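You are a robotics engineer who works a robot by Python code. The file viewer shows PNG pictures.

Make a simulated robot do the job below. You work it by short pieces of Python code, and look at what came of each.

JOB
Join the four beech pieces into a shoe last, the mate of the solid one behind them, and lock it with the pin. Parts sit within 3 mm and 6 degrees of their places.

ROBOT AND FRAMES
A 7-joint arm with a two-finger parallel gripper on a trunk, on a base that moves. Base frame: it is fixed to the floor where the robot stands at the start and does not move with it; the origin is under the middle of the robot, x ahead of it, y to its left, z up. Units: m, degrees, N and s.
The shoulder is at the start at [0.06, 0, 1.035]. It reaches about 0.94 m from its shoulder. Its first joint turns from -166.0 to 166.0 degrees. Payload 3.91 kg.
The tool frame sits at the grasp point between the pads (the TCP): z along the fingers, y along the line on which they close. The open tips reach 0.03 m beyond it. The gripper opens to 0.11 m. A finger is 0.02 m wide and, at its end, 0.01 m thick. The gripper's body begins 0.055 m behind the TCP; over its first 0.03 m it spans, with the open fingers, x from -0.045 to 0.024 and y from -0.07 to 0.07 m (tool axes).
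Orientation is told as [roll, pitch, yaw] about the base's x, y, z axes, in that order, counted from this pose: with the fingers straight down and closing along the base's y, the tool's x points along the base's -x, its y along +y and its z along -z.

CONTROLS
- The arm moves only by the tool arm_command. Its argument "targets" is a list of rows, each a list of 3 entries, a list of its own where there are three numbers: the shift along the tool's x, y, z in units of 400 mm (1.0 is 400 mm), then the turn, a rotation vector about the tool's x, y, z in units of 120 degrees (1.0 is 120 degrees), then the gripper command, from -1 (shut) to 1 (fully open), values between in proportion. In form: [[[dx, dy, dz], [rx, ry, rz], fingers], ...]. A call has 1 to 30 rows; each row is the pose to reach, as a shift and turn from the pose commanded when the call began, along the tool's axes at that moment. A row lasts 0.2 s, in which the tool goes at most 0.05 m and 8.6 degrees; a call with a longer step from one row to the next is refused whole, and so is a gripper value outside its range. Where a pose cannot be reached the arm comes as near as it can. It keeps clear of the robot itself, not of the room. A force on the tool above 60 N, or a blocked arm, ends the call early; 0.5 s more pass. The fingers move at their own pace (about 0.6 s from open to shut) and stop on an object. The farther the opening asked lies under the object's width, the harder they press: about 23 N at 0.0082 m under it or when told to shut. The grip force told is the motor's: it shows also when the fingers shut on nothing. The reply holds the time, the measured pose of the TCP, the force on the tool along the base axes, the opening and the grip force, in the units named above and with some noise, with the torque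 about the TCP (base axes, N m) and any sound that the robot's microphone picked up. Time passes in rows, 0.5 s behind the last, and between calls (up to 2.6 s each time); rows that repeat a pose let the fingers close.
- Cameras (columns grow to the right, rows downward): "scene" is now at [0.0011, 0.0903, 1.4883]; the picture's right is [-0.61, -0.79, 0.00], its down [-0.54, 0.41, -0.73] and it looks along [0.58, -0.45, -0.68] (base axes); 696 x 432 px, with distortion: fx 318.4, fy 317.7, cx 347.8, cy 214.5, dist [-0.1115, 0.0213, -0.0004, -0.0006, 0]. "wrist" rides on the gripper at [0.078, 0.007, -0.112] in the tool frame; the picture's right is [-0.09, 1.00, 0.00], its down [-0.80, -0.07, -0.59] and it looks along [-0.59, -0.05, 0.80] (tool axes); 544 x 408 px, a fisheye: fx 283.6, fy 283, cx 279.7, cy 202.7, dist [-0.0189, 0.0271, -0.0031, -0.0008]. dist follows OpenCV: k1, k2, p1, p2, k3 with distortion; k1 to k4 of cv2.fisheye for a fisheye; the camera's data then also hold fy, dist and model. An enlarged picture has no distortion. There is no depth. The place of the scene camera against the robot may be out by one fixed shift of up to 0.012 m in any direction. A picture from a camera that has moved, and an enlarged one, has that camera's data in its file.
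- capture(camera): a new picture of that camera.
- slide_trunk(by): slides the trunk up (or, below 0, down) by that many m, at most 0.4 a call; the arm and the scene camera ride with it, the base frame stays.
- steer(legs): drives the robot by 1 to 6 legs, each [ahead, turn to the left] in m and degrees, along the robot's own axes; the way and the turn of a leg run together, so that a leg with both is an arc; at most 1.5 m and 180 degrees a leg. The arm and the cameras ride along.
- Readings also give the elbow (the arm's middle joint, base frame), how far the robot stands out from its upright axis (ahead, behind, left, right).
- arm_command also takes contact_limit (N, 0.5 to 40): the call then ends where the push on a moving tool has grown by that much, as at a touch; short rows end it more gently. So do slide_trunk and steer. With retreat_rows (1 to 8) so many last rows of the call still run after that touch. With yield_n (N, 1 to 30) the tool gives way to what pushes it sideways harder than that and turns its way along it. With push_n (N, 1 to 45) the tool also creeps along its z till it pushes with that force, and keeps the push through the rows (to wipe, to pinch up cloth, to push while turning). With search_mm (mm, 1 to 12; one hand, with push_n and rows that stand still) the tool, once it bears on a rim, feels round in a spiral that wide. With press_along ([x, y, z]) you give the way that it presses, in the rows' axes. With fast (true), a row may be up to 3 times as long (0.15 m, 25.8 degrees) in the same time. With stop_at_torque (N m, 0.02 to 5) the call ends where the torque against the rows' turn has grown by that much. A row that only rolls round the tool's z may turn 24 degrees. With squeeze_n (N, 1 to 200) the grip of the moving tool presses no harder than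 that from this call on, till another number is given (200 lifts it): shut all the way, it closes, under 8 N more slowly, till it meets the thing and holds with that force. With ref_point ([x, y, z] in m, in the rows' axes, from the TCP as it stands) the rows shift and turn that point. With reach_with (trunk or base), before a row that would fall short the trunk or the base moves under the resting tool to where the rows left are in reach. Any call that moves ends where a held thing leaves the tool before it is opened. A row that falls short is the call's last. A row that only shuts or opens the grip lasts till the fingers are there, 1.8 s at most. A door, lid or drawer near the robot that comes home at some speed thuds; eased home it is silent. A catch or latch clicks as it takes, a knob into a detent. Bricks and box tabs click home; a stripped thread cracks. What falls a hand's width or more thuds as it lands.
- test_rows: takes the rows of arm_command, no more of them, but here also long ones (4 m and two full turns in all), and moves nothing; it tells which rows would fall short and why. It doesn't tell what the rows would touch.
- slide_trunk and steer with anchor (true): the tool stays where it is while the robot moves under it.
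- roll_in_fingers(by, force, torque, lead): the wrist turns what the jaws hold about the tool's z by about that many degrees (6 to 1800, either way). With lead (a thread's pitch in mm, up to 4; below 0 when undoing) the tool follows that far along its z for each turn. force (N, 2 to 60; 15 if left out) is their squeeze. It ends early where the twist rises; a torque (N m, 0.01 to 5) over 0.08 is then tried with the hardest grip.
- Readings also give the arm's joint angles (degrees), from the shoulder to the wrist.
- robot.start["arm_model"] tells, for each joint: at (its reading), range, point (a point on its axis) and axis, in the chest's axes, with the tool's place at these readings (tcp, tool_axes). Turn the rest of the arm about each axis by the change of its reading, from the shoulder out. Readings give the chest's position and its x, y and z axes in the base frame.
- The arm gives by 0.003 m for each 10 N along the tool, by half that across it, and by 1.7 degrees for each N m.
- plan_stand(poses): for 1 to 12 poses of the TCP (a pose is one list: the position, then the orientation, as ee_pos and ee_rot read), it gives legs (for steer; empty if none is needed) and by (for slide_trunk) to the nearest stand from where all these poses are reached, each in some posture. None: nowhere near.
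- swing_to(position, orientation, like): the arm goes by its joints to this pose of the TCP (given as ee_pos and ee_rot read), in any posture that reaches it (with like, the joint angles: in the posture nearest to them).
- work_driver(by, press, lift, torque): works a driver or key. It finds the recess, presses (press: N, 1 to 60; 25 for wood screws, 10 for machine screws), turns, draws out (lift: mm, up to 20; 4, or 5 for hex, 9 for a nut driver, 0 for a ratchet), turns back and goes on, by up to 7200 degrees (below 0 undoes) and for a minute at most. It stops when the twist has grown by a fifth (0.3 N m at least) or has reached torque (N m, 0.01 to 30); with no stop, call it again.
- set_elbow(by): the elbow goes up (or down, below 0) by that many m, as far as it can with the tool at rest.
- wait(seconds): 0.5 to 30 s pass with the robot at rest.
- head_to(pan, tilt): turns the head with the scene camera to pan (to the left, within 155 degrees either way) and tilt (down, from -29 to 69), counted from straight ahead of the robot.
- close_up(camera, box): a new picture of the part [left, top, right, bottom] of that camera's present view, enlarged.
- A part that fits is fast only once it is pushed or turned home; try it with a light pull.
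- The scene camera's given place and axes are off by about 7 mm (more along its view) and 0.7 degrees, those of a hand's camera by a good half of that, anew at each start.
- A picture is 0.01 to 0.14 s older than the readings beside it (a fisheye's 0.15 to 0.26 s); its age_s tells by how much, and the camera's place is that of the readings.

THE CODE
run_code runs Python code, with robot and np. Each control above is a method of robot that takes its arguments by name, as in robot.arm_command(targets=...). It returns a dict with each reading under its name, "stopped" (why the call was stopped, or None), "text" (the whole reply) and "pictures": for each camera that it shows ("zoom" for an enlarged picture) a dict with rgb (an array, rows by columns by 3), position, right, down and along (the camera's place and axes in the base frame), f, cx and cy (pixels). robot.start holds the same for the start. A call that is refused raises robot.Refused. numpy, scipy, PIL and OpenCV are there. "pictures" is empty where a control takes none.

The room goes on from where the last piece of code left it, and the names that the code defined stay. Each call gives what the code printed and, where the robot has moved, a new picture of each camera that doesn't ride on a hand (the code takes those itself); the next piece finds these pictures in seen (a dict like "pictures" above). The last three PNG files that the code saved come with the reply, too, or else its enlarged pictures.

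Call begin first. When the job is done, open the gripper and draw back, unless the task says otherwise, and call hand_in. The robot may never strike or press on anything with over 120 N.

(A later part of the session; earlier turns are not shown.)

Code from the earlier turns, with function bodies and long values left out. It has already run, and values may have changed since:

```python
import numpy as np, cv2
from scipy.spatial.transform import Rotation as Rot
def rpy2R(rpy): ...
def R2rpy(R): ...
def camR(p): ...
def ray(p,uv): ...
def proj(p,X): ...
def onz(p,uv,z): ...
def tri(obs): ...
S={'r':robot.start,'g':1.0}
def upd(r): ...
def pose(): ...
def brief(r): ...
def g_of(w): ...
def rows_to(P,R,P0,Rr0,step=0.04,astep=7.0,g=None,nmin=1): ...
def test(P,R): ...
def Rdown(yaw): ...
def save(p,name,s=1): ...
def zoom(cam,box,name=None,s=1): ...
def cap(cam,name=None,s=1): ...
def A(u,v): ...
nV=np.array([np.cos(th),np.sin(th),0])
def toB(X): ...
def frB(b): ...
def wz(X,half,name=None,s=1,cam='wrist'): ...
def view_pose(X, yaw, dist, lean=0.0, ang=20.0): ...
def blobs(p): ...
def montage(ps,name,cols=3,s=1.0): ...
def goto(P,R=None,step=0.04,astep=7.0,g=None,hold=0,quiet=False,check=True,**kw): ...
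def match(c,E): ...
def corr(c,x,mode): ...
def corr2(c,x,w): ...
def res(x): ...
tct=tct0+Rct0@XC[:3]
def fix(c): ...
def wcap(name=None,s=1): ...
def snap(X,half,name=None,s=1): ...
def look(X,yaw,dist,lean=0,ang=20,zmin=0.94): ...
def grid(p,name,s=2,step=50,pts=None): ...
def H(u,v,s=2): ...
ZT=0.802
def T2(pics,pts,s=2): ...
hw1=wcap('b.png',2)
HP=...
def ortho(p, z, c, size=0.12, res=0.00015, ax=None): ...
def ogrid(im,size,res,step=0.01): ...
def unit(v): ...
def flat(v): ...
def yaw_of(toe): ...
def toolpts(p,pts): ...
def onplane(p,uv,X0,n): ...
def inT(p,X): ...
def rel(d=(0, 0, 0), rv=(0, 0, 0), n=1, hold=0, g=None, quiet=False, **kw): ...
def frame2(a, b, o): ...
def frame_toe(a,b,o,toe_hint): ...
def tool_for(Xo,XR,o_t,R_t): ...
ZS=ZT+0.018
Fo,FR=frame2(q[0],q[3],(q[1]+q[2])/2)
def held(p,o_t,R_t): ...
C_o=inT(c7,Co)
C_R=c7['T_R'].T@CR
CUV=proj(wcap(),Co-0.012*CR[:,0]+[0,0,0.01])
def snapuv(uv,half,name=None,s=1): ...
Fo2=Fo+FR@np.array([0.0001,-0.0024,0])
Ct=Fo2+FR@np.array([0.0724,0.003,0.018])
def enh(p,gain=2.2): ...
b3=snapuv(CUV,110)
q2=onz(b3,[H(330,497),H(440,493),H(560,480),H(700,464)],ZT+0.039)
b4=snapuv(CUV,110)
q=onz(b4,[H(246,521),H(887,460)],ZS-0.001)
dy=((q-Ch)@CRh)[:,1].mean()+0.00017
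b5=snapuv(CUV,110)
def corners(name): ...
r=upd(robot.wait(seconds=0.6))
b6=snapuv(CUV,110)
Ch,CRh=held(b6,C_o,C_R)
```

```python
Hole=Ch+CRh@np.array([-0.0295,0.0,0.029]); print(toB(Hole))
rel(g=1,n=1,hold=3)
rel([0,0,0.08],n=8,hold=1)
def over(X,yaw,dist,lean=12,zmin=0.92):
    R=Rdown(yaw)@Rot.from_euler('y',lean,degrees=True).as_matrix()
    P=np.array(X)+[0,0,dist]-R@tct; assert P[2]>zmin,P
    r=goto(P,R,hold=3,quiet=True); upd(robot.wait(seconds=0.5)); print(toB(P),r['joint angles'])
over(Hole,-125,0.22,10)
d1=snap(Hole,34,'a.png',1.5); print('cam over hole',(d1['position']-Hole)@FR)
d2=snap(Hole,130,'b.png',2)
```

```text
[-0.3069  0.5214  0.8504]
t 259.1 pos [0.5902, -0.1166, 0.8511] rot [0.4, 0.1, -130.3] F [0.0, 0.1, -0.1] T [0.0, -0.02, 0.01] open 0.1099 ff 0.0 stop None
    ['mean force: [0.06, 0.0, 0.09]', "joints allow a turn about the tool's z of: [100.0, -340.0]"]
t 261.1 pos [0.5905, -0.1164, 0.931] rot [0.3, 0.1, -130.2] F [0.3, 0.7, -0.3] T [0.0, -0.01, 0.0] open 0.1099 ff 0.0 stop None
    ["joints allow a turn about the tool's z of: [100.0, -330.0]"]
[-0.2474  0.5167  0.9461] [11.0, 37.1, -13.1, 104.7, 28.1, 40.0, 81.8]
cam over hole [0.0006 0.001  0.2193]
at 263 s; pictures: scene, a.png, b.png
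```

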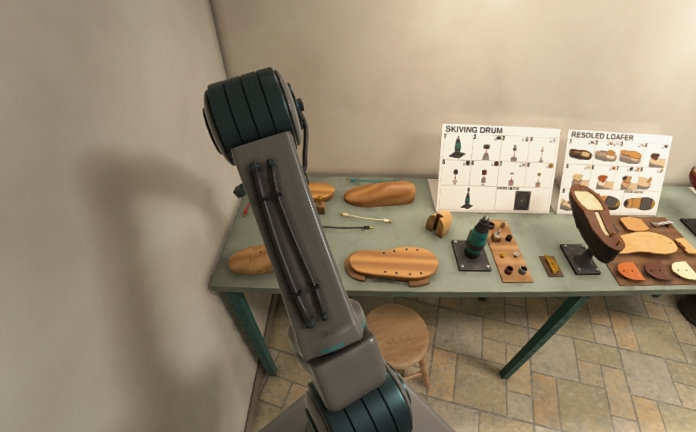

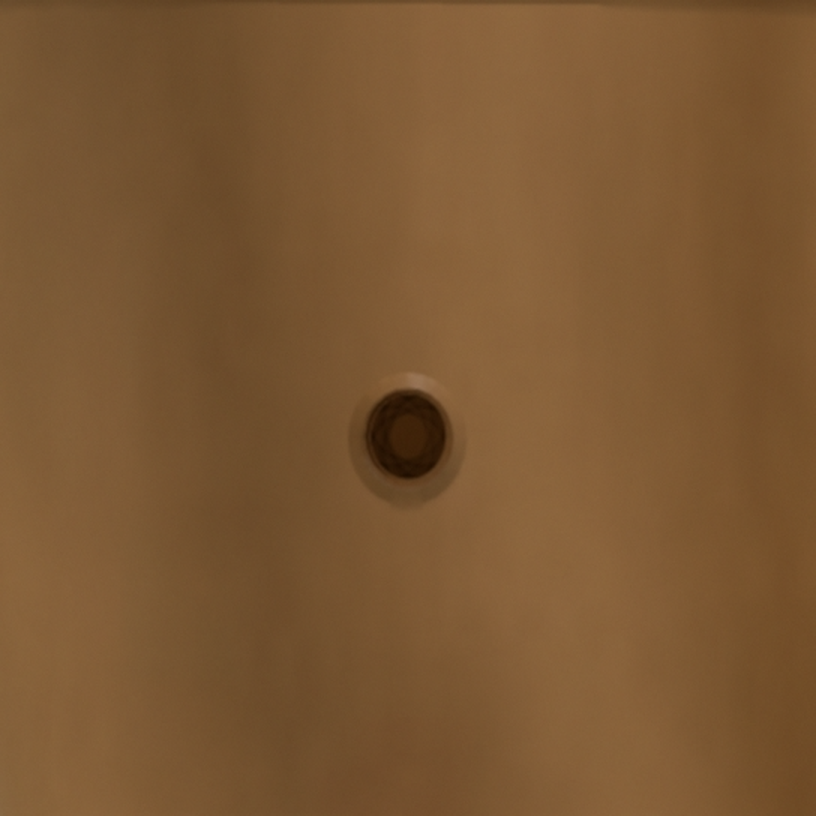

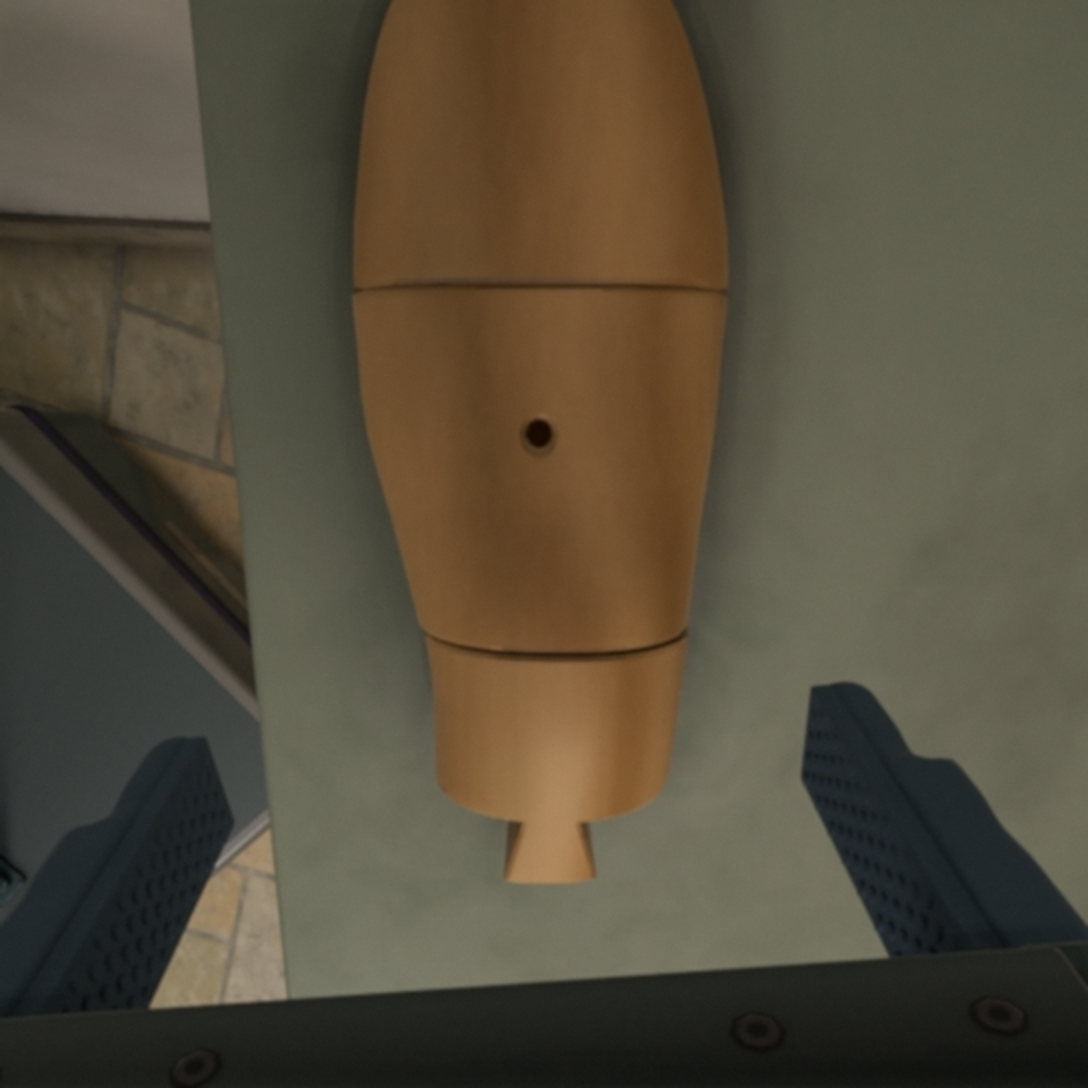

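```python
Ho,HR=frame_toe(HP['bR'],HP['bL'],(HP['mR']+HP['mL'])/2,-nV); yH=yaw_of(HR[:,0])+1.4; print(yH,toB(Ho))
for k,X in HP.items(): print(k,((X-Ho)@HR*1e3).round(1))
Gh=Ho-0.017*HR[:,0]
goto(frB([-0.1,0.55,1.0]),Rdown(-100),quiet=True,g=g_of(0.085))
goto(frB([0.17,0.62,1.0]),Rdown(yH),quiet=True)
r=goto([Gh[0],Gh[1],0.975],Rdown(yH),step=0.015,contact_limit=6,hold=3); upd(robot.wait(seconds=0.5)); print(r['joint angles'])
hw3=wcap('a.png',2)
h3=snap(Gh+[0,0,0.04],80,'b.png',2)
zoom('scene',[400,140,530,280],'c.png',1.2);
```

```text
-89.67768798932363 [0.2257 0.6437 0.802 ]
bR [-0.3 31.   0.6]
mR [0.1 7.6 0.6]
mL [-0.1 -7.6  0.8]
bL [ -0.3 -32.1   0.2]
tmR [-0.   7.8 74.3]
tmL [-0.2 -7.3 73.9]
tiR [-16.3  12.3  72.4]
tiL [-16.2 -11.9  71.1]
t 270.4 pos [0.3363, -0.61, 0.9743] rot [-0.1, -0.2, -89.8] F [-0.4, -0.2, -0.3] T [0.03, -0.02, -0.01] open 0.0848 ff 0.0 stop None
    ['mean force: [-0.1, -0.37, 0.08]', "joints allow a turn about the tool's z of: [170.0, -210.0]"]
[58.4, 56.9, -15.1, 59.0, 13.7, 65.6, 17.2]
at 271 s; pictures: scene, a.png, b.png, c.png
```

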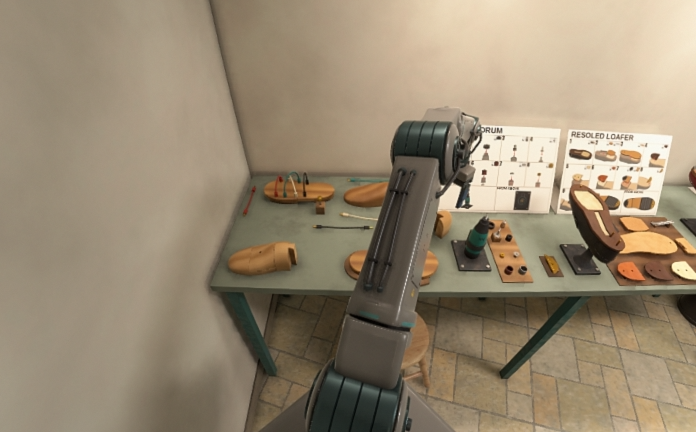

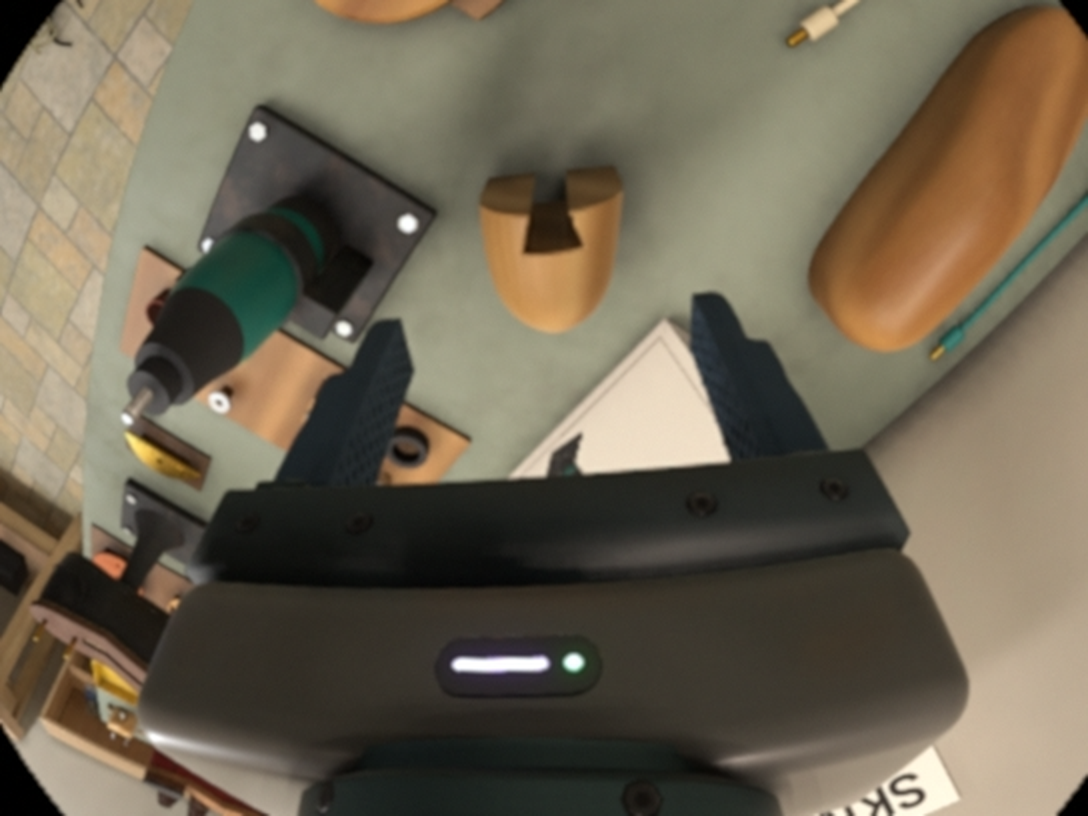

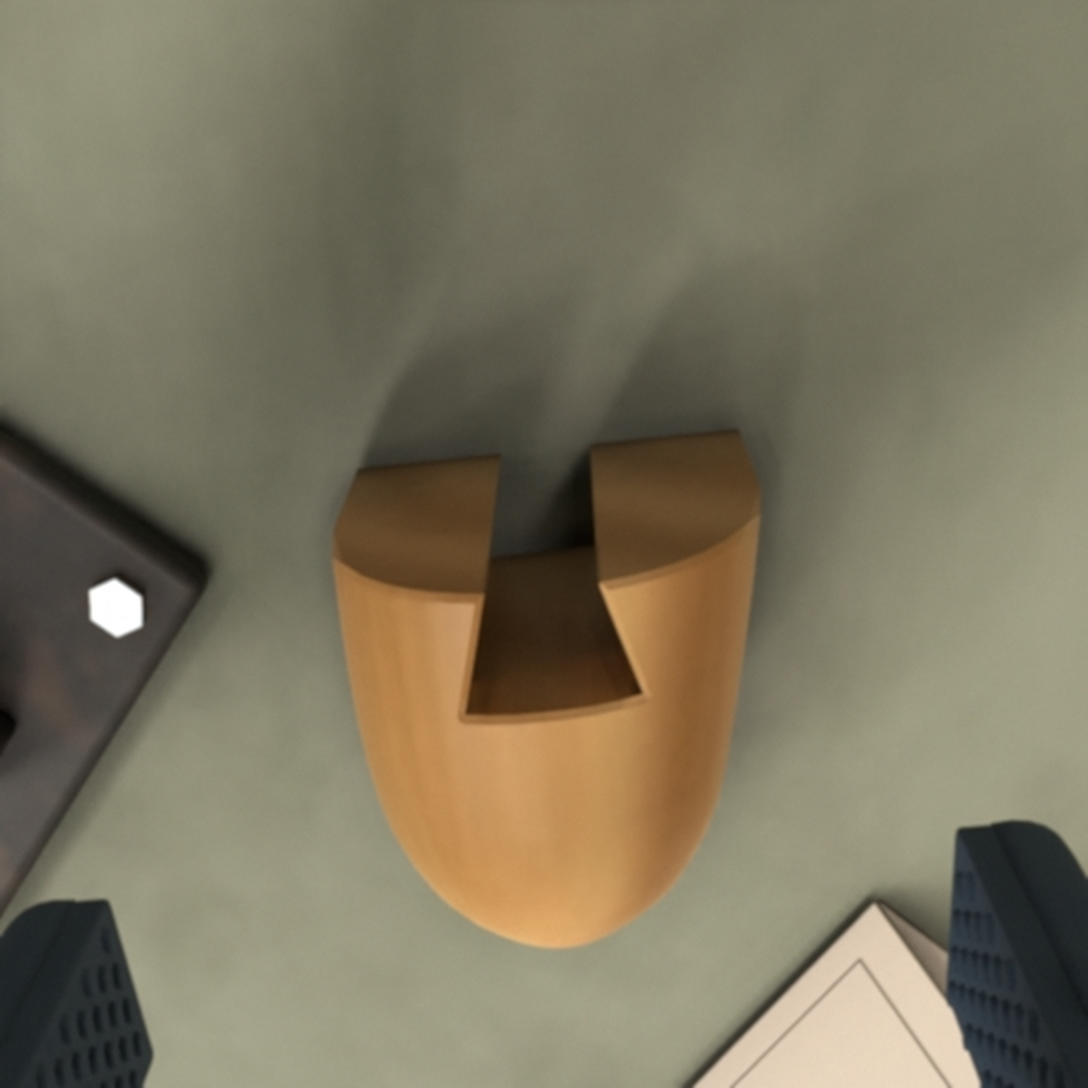

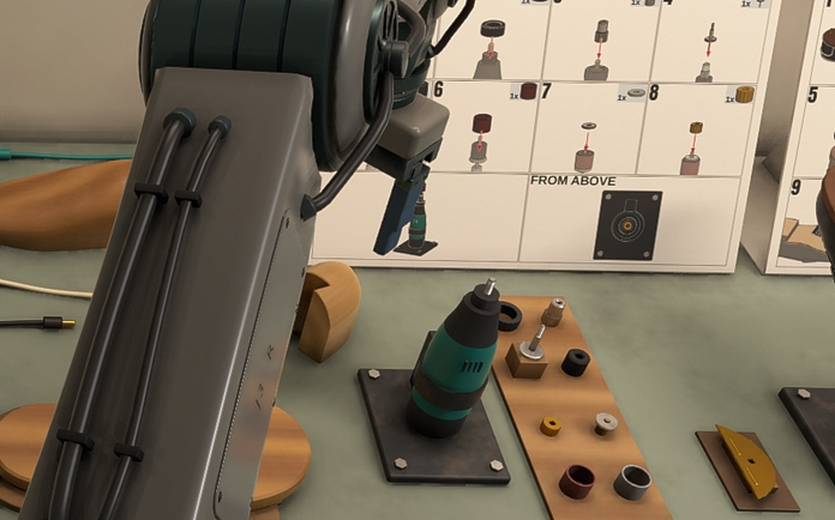

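```python
T2((hw1,hw3),dict(tip=[(168,450),(127,418)]))
print('bracket',toB(onz(hw3,[H(372,262),H(348,246)],0.81)),toB(onz(hw3,[H(336,315)],0.87)))
qb=onz(h3,[H(*u) for u in [(359,470),(737,431),(500,455),(591,447)]],ZT)
Ho,HR=frame_toe(qb[0],qb[1],(qb[2]+qb[3])/2,-nV); yH=yaw_of(HR[:,0])+1.4; print(yH,toB(Ho)); print(((qb-Ho)@HR*1e3).round(1))
print('back',((onz(h3,H(555,947),ZT+0.055)-Ho)@HR*1e3).round(1))
Gh=Ho-0.018*HR[:,0]-0.0005*HR[:,1]
r=goto([Gh[0],Gh[1],0.90],Rdown(yH),step=0.01,contact_limit=4,g=g_of(0.082))
assert not r['stopped']
r=goto([Gh[0],Gh[1],0.847],Rdown(yH),step=0.008,contact_limit=4,hold=2)
assert not r['stopped']
HUV=proj(wcap(),Ho+[0,0,0.02])
h4=snapuv(HUV,100,'a.png',2)
rel(g=-1,n=1,hold=4); upd(robot.wait(seconds=0.5))
h5=snapuv(HUV,100,'b.png',2)
```

```text
tip [0.3262 0.5479 0.9697] [0.0004 0.0004]
bracket [[0.3179 0.5917 0.81  ]
 [0.3165 0.5758 0.81  ]] [0.3187 0.5921 0.87  ]
-89.29269153583968 [0.2271 0.6462 0.802 ]
[[  0.   31.5   0. ]
 [  0.  -32.    0. ]
 [  0.1   7.6   0. ]
 [ -0.1  -7.6   0. ]]
back [-63.2   4.9  55. ]
t 274.4 pos [0.3388, -0.6126, 0.9004] rot [0.2, -0.4, -89.3] F [-0.9, -0.2, 0.2] T [-0.01, 0.01, -0.01] open 0.0819 ff 0.0 stop None
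    ["joints allow a turn about the tool's z of: [170.0, -220.0]"]
t 277.1 pos [0.3398, -0.6145, 0.8466] rot [0.2, 0.3, -89.4] F [-0.1, -0.5, -0.4] T [0.0, 0.01, -0.01] open 0.0819 ff 0.0 stop None
    ['mean force: [0.07, -0.13, 0.19]', "joints allow a turn about the tool's z of: [170.0, -210.0]"]
t 278.5 pos [0.3401, -0.6143, 0.8466] rot [0.0, 0.2, -89.5] F [0.2, 0.6, -0.3] T [-0.02, 0.03, -0.06] open 0.0639 ff 22.9 stop None
    ['mean force: [-0.15, 0.15, 0.36]', "joints allow a turn about the tool's z of: [170.0, -210.0]"]
at 279 s; pictures: scene, a.png, b.png
```

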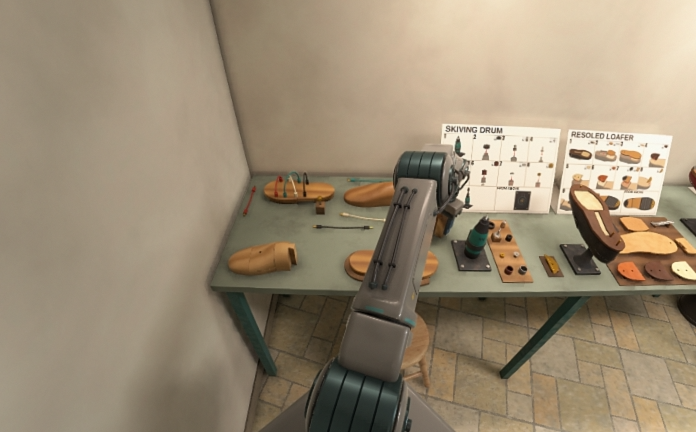

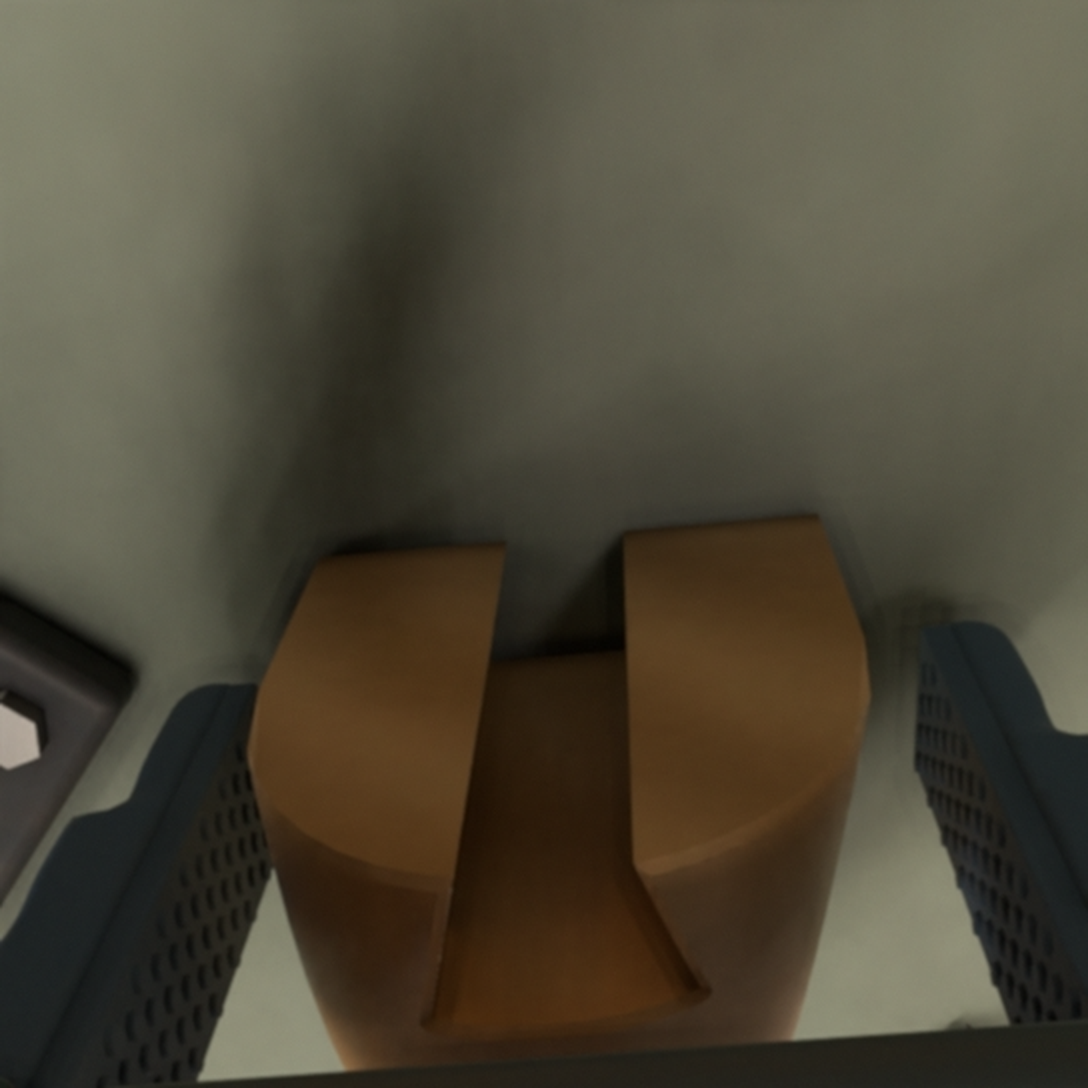

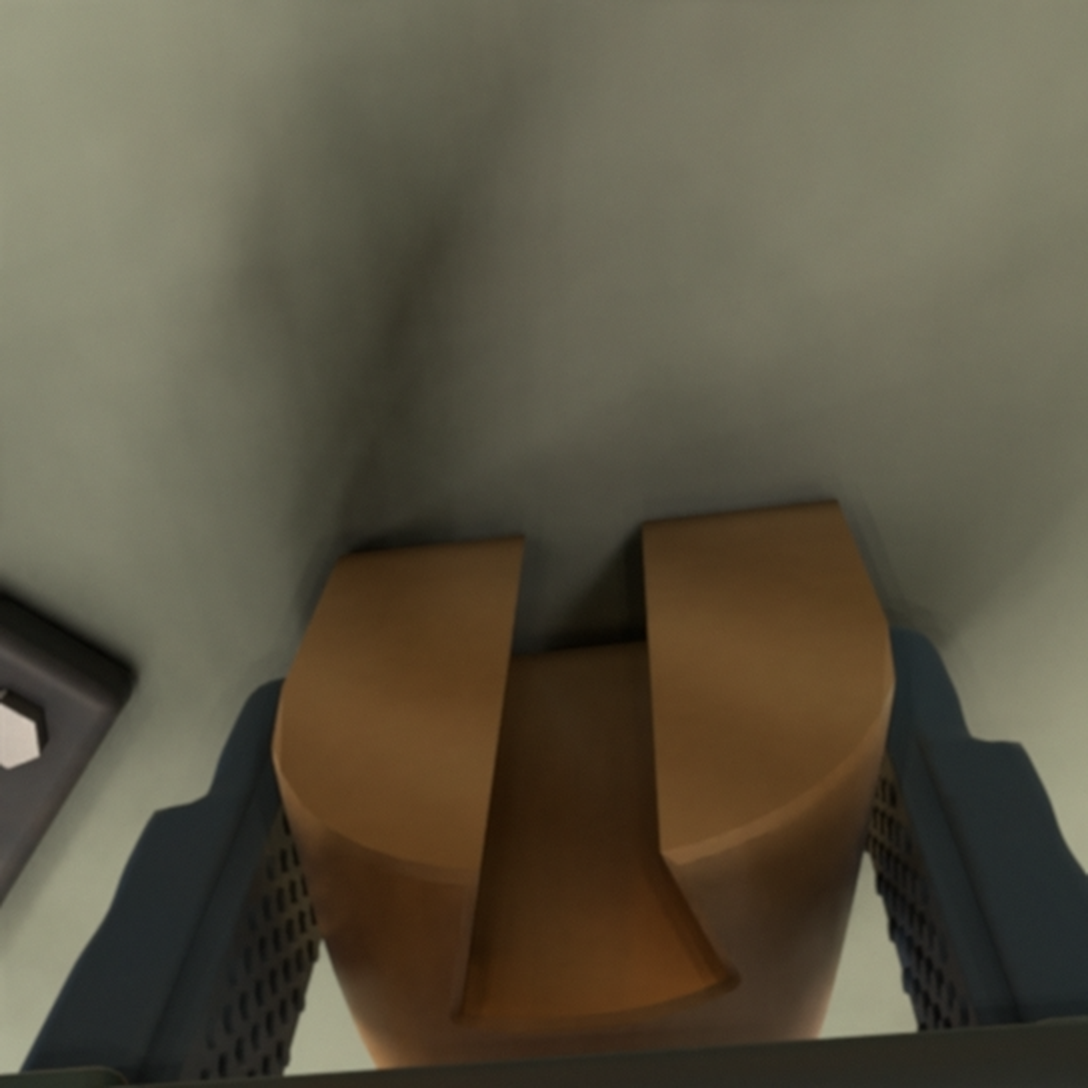

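```python
qb=onz(h5,[H(*u) for u in [(340,559),(837,500),(524,536),(642,523)]],ZT)
Ho,HR=frame_toe(qb[0],qb[1],(qb[2]+qb[3])/2,-nV); print(((qb-Ho)@HR*1e3).round(2))
print('top mouth',((onplane(h5,[H(479,872),H(661,851)],Ho,HR[:,0])-Ho)@HR*1e3).round(2),'groove back',((onz(h5,[H(512,657),H(645,642)],ZT)-Ho)@HR*1e3).round(2))
qb4=onz(h4,[H(*u) for u in [(321,561),(818,515),(505,543),(624,534)]],ZT); Ho4,HR4=frame_toe(qb4[0],qb4[1],(qb4[2]+qb4[3])/2,-nV)
print('top mouth before',((onplane(h4,[H(454,880),H(634,862)],Ho4,HR4[:,0])-Ho4)@HR4*1e3).round(2))
H_o=inT(h5,Ho); H_R=h5['T_R'].T@HR; print(H_o,Rot.from_matrix(H_R@np.diag([1,-1,-1.])).as_rotvec(degrees=True),h5['T_p'])
rel([0,0,0.02],n=4,quiet=True)
rel(0.02*HR[:,0]+[0,0,0.11],n=10,hold=3)
h6=snapuv(HUV,100)
Hh,HRh=held(h6,H_o,H_R)
HM=np.array([[0,0.0315,0],[0,-0.032,0],[0,0.0076,0],[0,-0.0076,0],[0,0.0076,0.074],[0,-0.0076,0.074]])
grid(h6,'a.png',2,pts=proj(h6,Hh+HM@HRh.T))
```

```text
[[ -0.08  30.88   0.  ]
 [ -0.08 -31.56   0.  ]
 [  0.06   7.4    0.  ]
 [ -0.06  -7.4    0.  ]]
top mouth [[ 0.    7.58 72.23]
 [-0.   -7.07 71.93]] groove back [[-16.09  11.63   0.  ]
 [-16.1   -6.08   0.  ]]
top mouth before [[ 0.    7.46 72.11]
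 [ 0.   -7.08 71.66]]
[0.0201 0.0014 0.0445] [ 0.0482 -0.2374 -0.3309] [ 0.3401 -0.6137  0.8464]
t 282.8 pos [0.3404, -0.5936, 0.9763] rot [0.1, 0.3, -89.5] F [-1.1, 0.4, -2.3] T [0.05, -0.03, 0.03] open 0.0639 ff 23.2 stop None
    ['mean force: [0.14, -0.23, -1.3]', "joints allow a turn about the tool's z of: [170.0, -220.0]"]
at 283 s; pictures: scene, a.png
```

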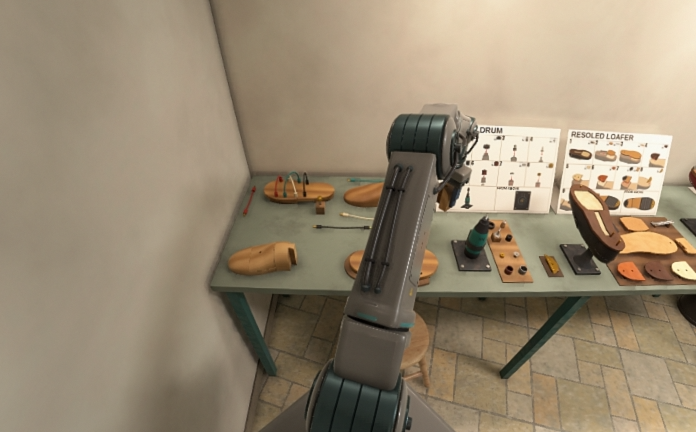

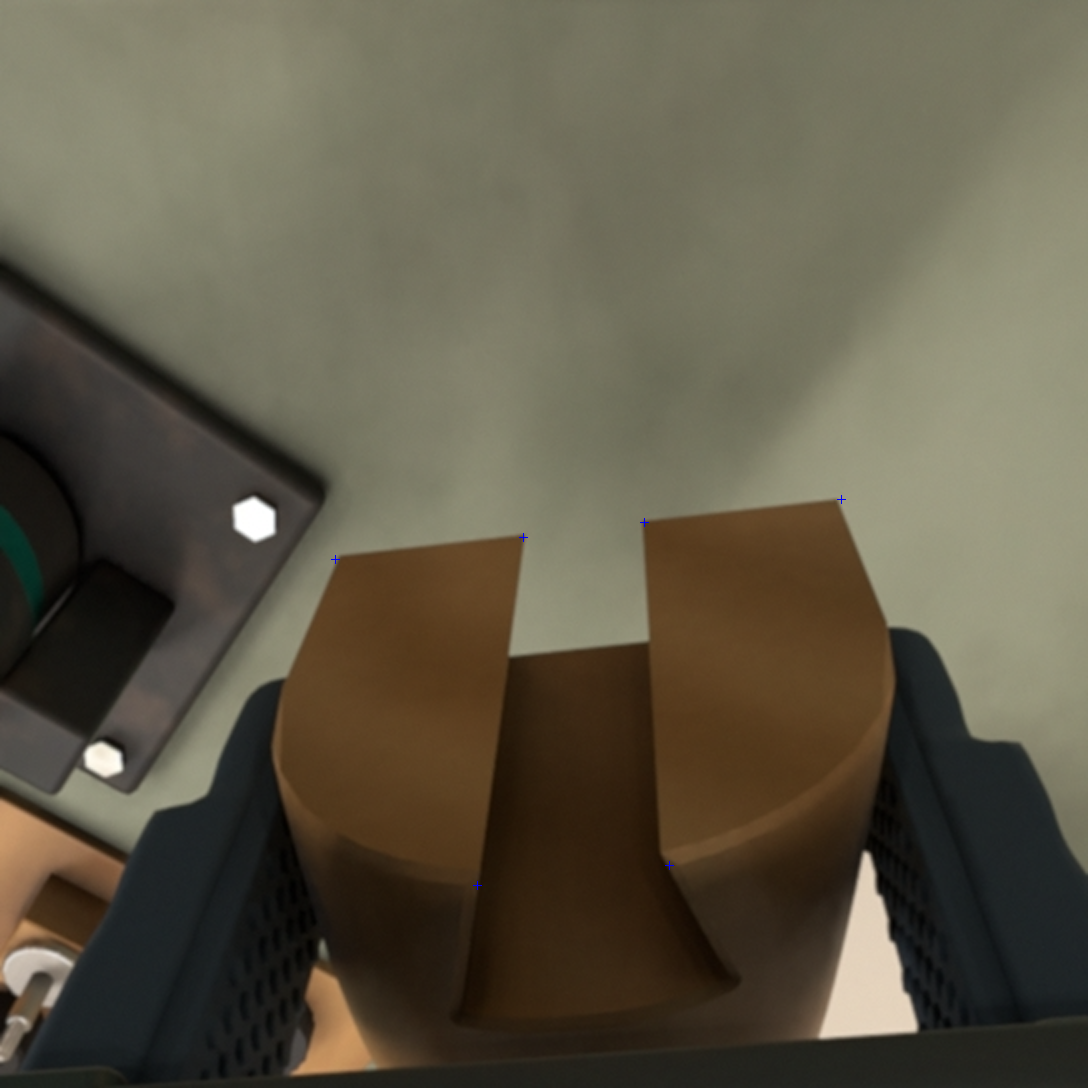

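```python
Ht=Fo2+FR@np.array([-0.0405,0.001,0])
P,R=tool_for(Ht,FR,H_o,H_R); print(toB(P),R2rpy(R))
goto(frB([0.1,0.58,0.98]),Rdown(-100),quiet=True)
goto(frB([-0.14,0.53,0.96]),R,quiet=True)
r=goto(P-0.018*FR[:,0]+[0,0,0.086],R,step=0.01,contact_limit=4,hold=3); upd(robot.wait(seconds=0.5)); print(r['joint angles'])
e1=snapuv(HUV-[0,25],85)
Hh,HRh=held(e1,H_o,H_R); print('heel',((Hh-Ht)@FR*1e3).round(2),Rot.from_matrix(FR.T@HRh).as_rotvec(degrees=True))
grid(enh(e1,1.4),'a.png',2)
```

```text
[-0.2024  0.5225  0.8464] [   0.0476    0.2375 -132.2136]
t 289.1 pos [0.513, -0.2027, 0.932] rot [0.2, 0.6, -132.3] F [-0.6, 0.8, -1.8] T [-0.01, -0.07, -0.01] open 0.0639 ff 22.5 stop None
    ['mean force: [-0.02, 0.19, -1.66]', "joints allow a turn about the tool's z of: [110.0, -330.0]"]
[7.2, 38.6, -22.3, 106.9, 23.2, 38.6, 88.9]
heel [-17.45   2.23  86.44] [-0.1412 -0.3772 -0.0353]
at 290 s; pictures: scene, a.png
```

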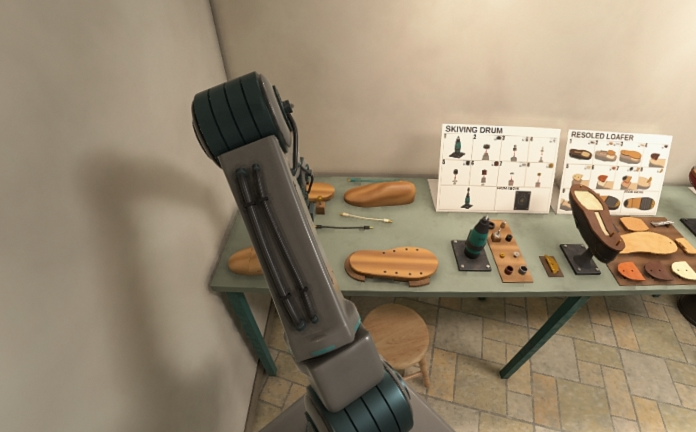

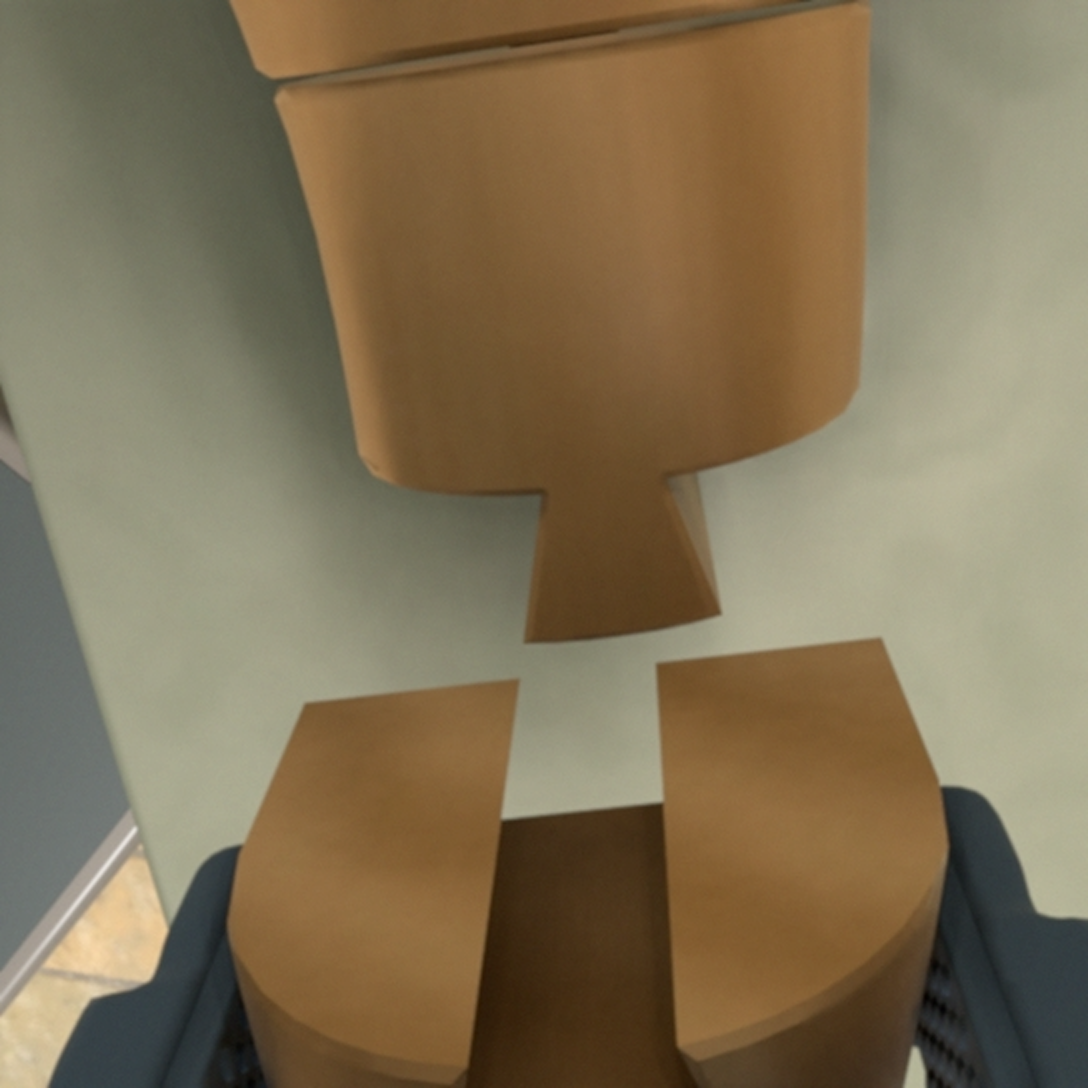

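```python
qh=onplane(e1,[H(*u) for u in [(305,703),(882,638),(519,679),(657,663)]],Hh,HRh[:,2]); print(((qh-Hh)@HRh*1e3).round(2))
for dz in (0,0.002):
    qr=onz(e1,[H(542,493),H(665,475)],ZT+0.073+dz); qe=np.array([onz(e1,H(525,642),ZT+0.0715+dz),onz(e1,H(721,614),ZT+0.0705+dz)])
    print(dz,((np.r_[qr,qe]-Hh)@FR*1e3).round(2))
q=onz(e1,[H(279,92),H(866,2)],ZT+0.04); print('waist front',((q-Hh)@FR*1e3).round(2))
q=onz(e1,[H(372,470),H(857,393)],ZT+0.045); print('waist rear',((q-Hh)@FR*1e3).round(2),((e1['position']-Hh)@FR*1e3).round(1))
```

```text
[[  0.36  30.84   0.  ]
 [ -0.03 -31.65   0.  ]
 [  0.2    7.35  -0.  ]
 [  0.16  -7.6   -0.  ]]
0 [[ 15.6    2.95 -13.44]
 [ 15.84 -10.54 -13.44]
 [ -0.94   7.53 -14.94]
 [ -0.8  -15.41 -15.94]]
0.002 [[ 16.09   2.8  -11.44]
 [ 16.33 -10.53 -11.44]
 [ -0.26   7.34 -12.94]
 [ -0.13 -15.34 -13.94]]
waist front [[ 53.91  28.16 -46.44]
 [ 54.38 -37.9  -46.44]]
waist rear [[ 14.04  25.69 -41.44]
 [ 15.67 -35.1  -41.44]] [ 57.5  -9.3 157.3]
at 290 s; pictures: none, as the robot has not moved
```

```python
rel(FR@np.array([0.0145,-0.0040,0]),rv=FR@np.array([0.14,0.3,0.7]),n=4,quiet=True,contact_limit=3)
r=rel([0,0,-0.0075],n=4,contact_limit=3,hold=2); upd(robot.wait(seconds=0.5))
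e2=snapuv(HUV-[0,5],65)
Hh,HRh=held(e2,H_o,H_R); print('heel',((Hh-Ht)@FR*1e3).round(2),Rot.from_matrix(FR.T@HRh).as_rotvec(degrees=True))
grid(enh(e2,1.6),'a.png',2)
```

```text
t 292.3 pos [0.529, -0.1938, 0.9245] rot [0.1, 0.2, -131.3] F [-0.9, -0.3, -1.9] T [-0.01, -0.01, 0.0] open 0.0639 ff 23.2 stop None
    ['mean force: [0.35, -0.39, -1.77]', "joints allow a turn about the tool's z of: [110.0, -330.0]"]
heel [-2.36 -2.58 78.59] [-0.0757  0.0376  0.9422]
at 293 s; pictures: scene, a.png
```

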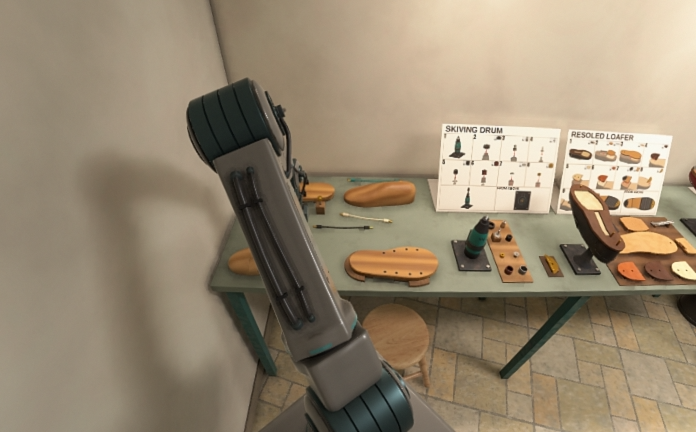

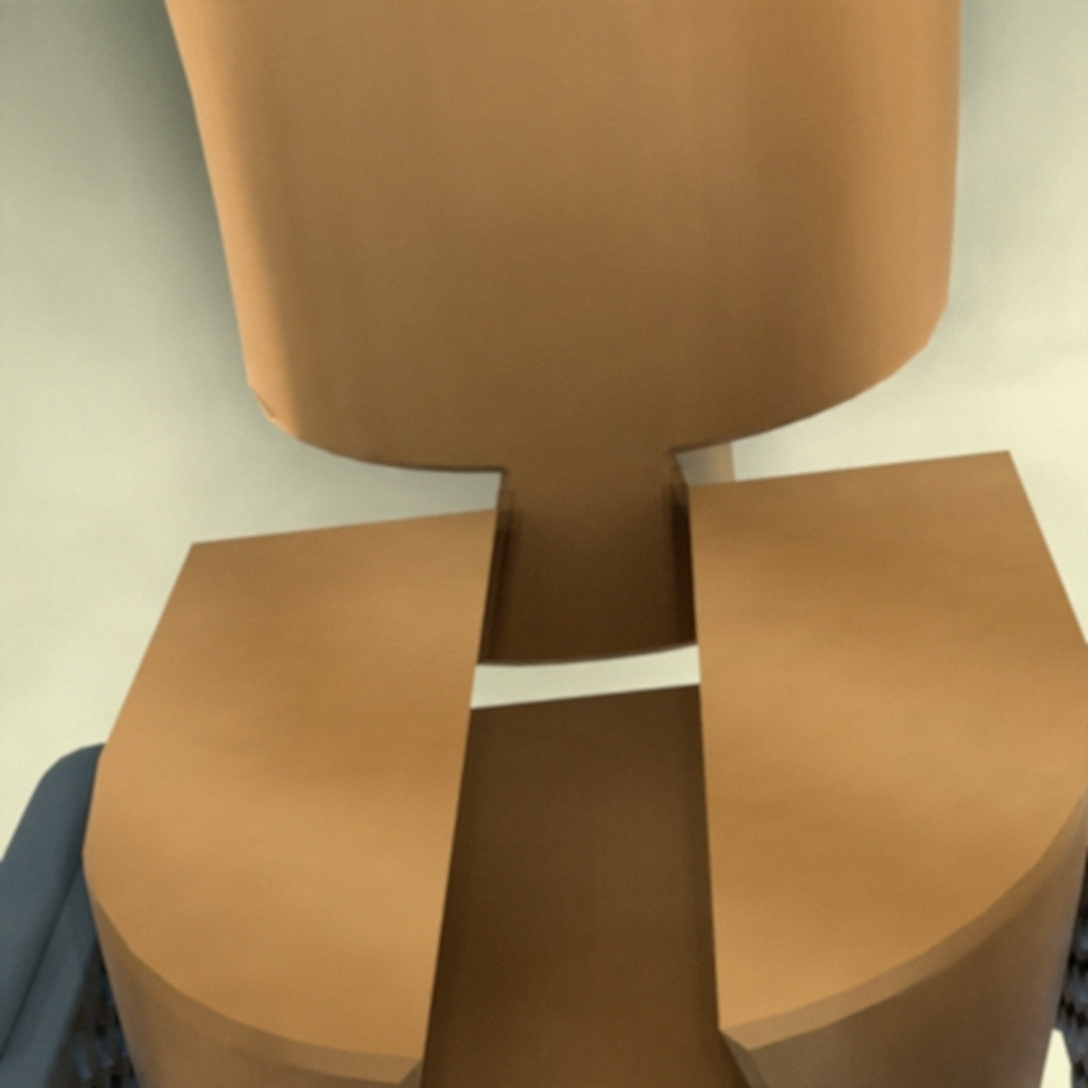

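```python
qh=onplane(e2,[H(*u) for u in [(192,544),(1010,451),(496,509),(689,487),(471,709),(699,684)]],Hh,HRh[:,2]); print(((qh-Hh)@HRh*1e3).round(2))
qr=onz(e2,[H(501,472),H(675,452),H(585,662)],ZT+0.073); print(((qr-Hh)@HRh*1e3).round(2))
d=((qr[:2].mean(0)-qh[2:4].mean(0))@HRh); print(d*1e3)
r=rel(HRh@np.array([d[0]-0.0008,d[1],0])+[0,0,-0.0028],n=3,contact_limit=3,hold=2); upd(robot.wait(seconds=0.5))
e3=snapuv(HUV-[0,5],65)
Hh,HRh=held(e3,H_o,H_R); print('heel',((Hh-Ht)@FR*1e3).round(2),Rot.from_matrix(FR.T@HRh).as_rotvec(degrees=True))
grid(enh(e3,1.6),'a.png',2)
```

```text
[[  0.29  30.91   0.  ]
 [ -0.04 -31.7    0.  ]
 [  0.2    7.31  -0.  ]
 [  0.13  -7.46   0.  ]
 [-16.03  11.99   0.  ]
 [-16.1   -6.53  -0.  ]]
[[  1.02   7.05  -5.58]
 [  0.95  -6.6   -5.59]
 [-15.65   2.72  -5.59]]
[ 0.8218  0.2993 -5.5859]
t 294.0 pos [0.5282, -0.1936, 0.9211] rot [0.1, 0.2, -131.3] F [0.0, 0.1, -1.3] T [-0.01, -0.02, -0.01] open 0.0639 ff 23.2 stop None
    ['mean force: [0.8, -0.01, -0.56]', "joints allow a turn about the tool's z of: [110.0, -330.0]"]
heel [-2.22 -2.09 75.06] [-0.1144  0.0121  0.9517]
at 295 s; pictures: scene, a.png
```

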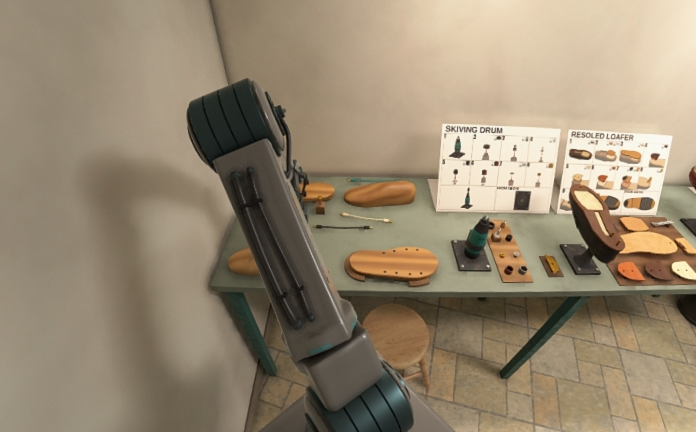

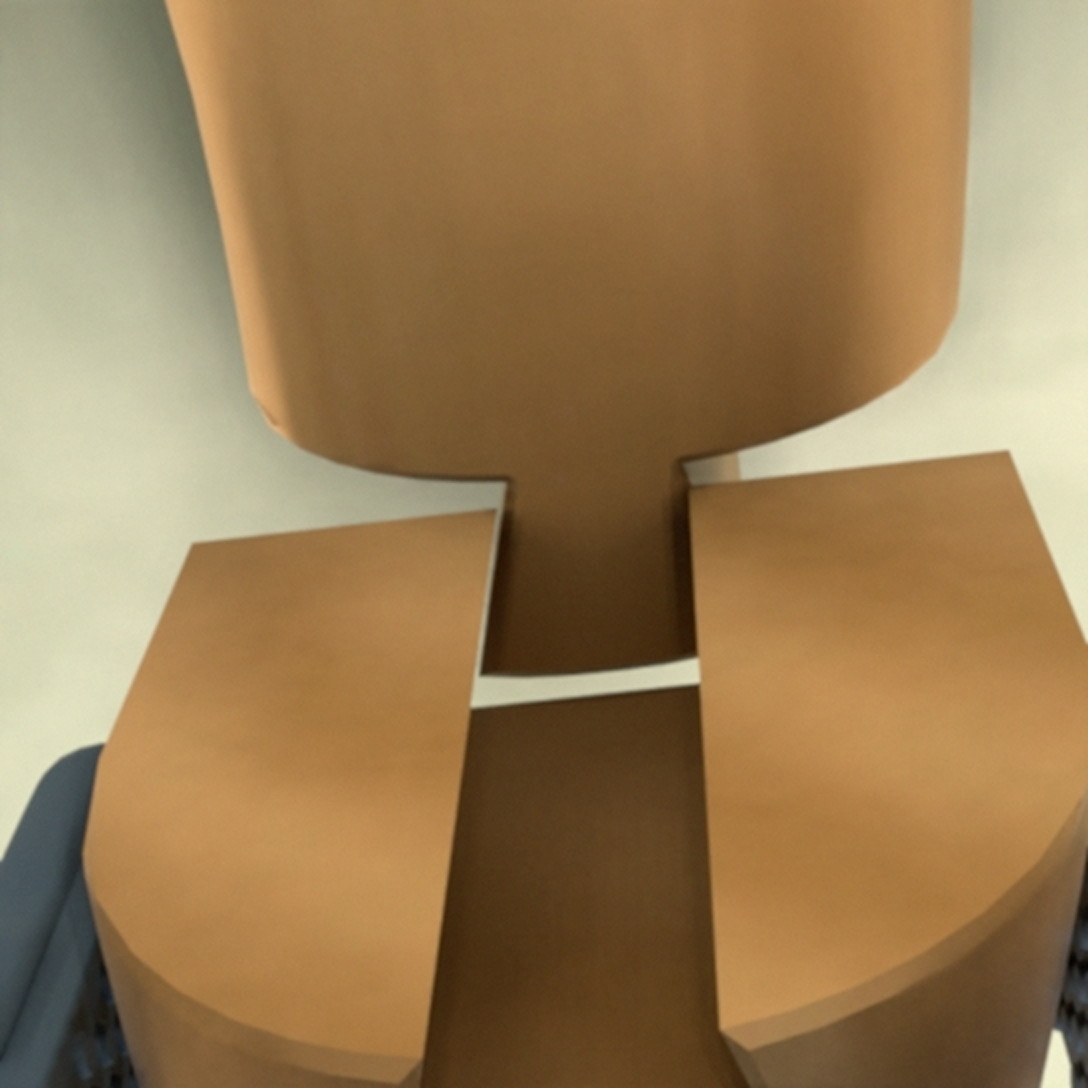

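```python
qr=onz(e3,[H(506,483),H(683,462),H(480,675)],ZT+0.073); print(((qr-Hh)@HRh*1e3).round(2))
d=(qr[:2].mean(0)-Hh)@HRh-np.array([0.00017,-0.00007,0]); print(d*1e3)
rel(HRh@np.array([d[0]-0.0008,d[1],0]),n=1,hold=2)
r=rel([0,0,-0.008],n=10,contact_limit=3,hold=2); upd(robot.wait(seconds=0.5)); brief(S['r'])
e4=snapuv(HUV-[0,5],65)
Hh,HRh=held(e4,H_o,H_R); print('heel',((Hh-Ht)@FR*1e3).round(2),Rot.from_matrix(FR.T@HRh).as_rotvec(degrees=True))
grid(enh(e4,1.6),'a.png',2)
```

```text
[[  1.38   6.45  -2.04]
 [  1.36  -7.19  -2.07]
 [-14.11  11.04  -2.04]]
[ 1.1962 -0.299  -2.0582]
t 295.2 pos [0.5282, -0.1936, 0.921] rot [0.1, 0.2, -131.3] F [-0.3, -0.8, 0.0] T [0.02, -0.08, 0.01] open 0.0639 ff 23.4 stop None
    ['mean force: [-0.07, -0.4, -0.73]', "joints allow a turn about the tool's z of: [110.0, -330.0]"]
t 297.8 pos [0.5286, -0.1936, 0.9132] rot [0.1, 0.2, -131.3] F [0.8, 0.9, -1.9] T [0.02, -0.01, -0.03] open 0.0639 ff 23.0 stop None
    ['mean force: [0.13, 0.32, -1.96]', "joints allow a turn about the tool's z of: [110.0, -330.0]"]
t 298.3 pos [0.5285, -0.1936, 0.9133] rot [0.1, 0.2, -131.3] F [0.2, 0.2, -0.5] T [0.01, 0.01, 0.03] open 0.0639 ff 23.4 stop None
    ['mean force: [0.38, -0.02, -1.35]']
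heel [-1.36 -2.2  67.55] [-0.069   0.0548  0.917 ]
at 298 s; pictures: scene, a.png
```

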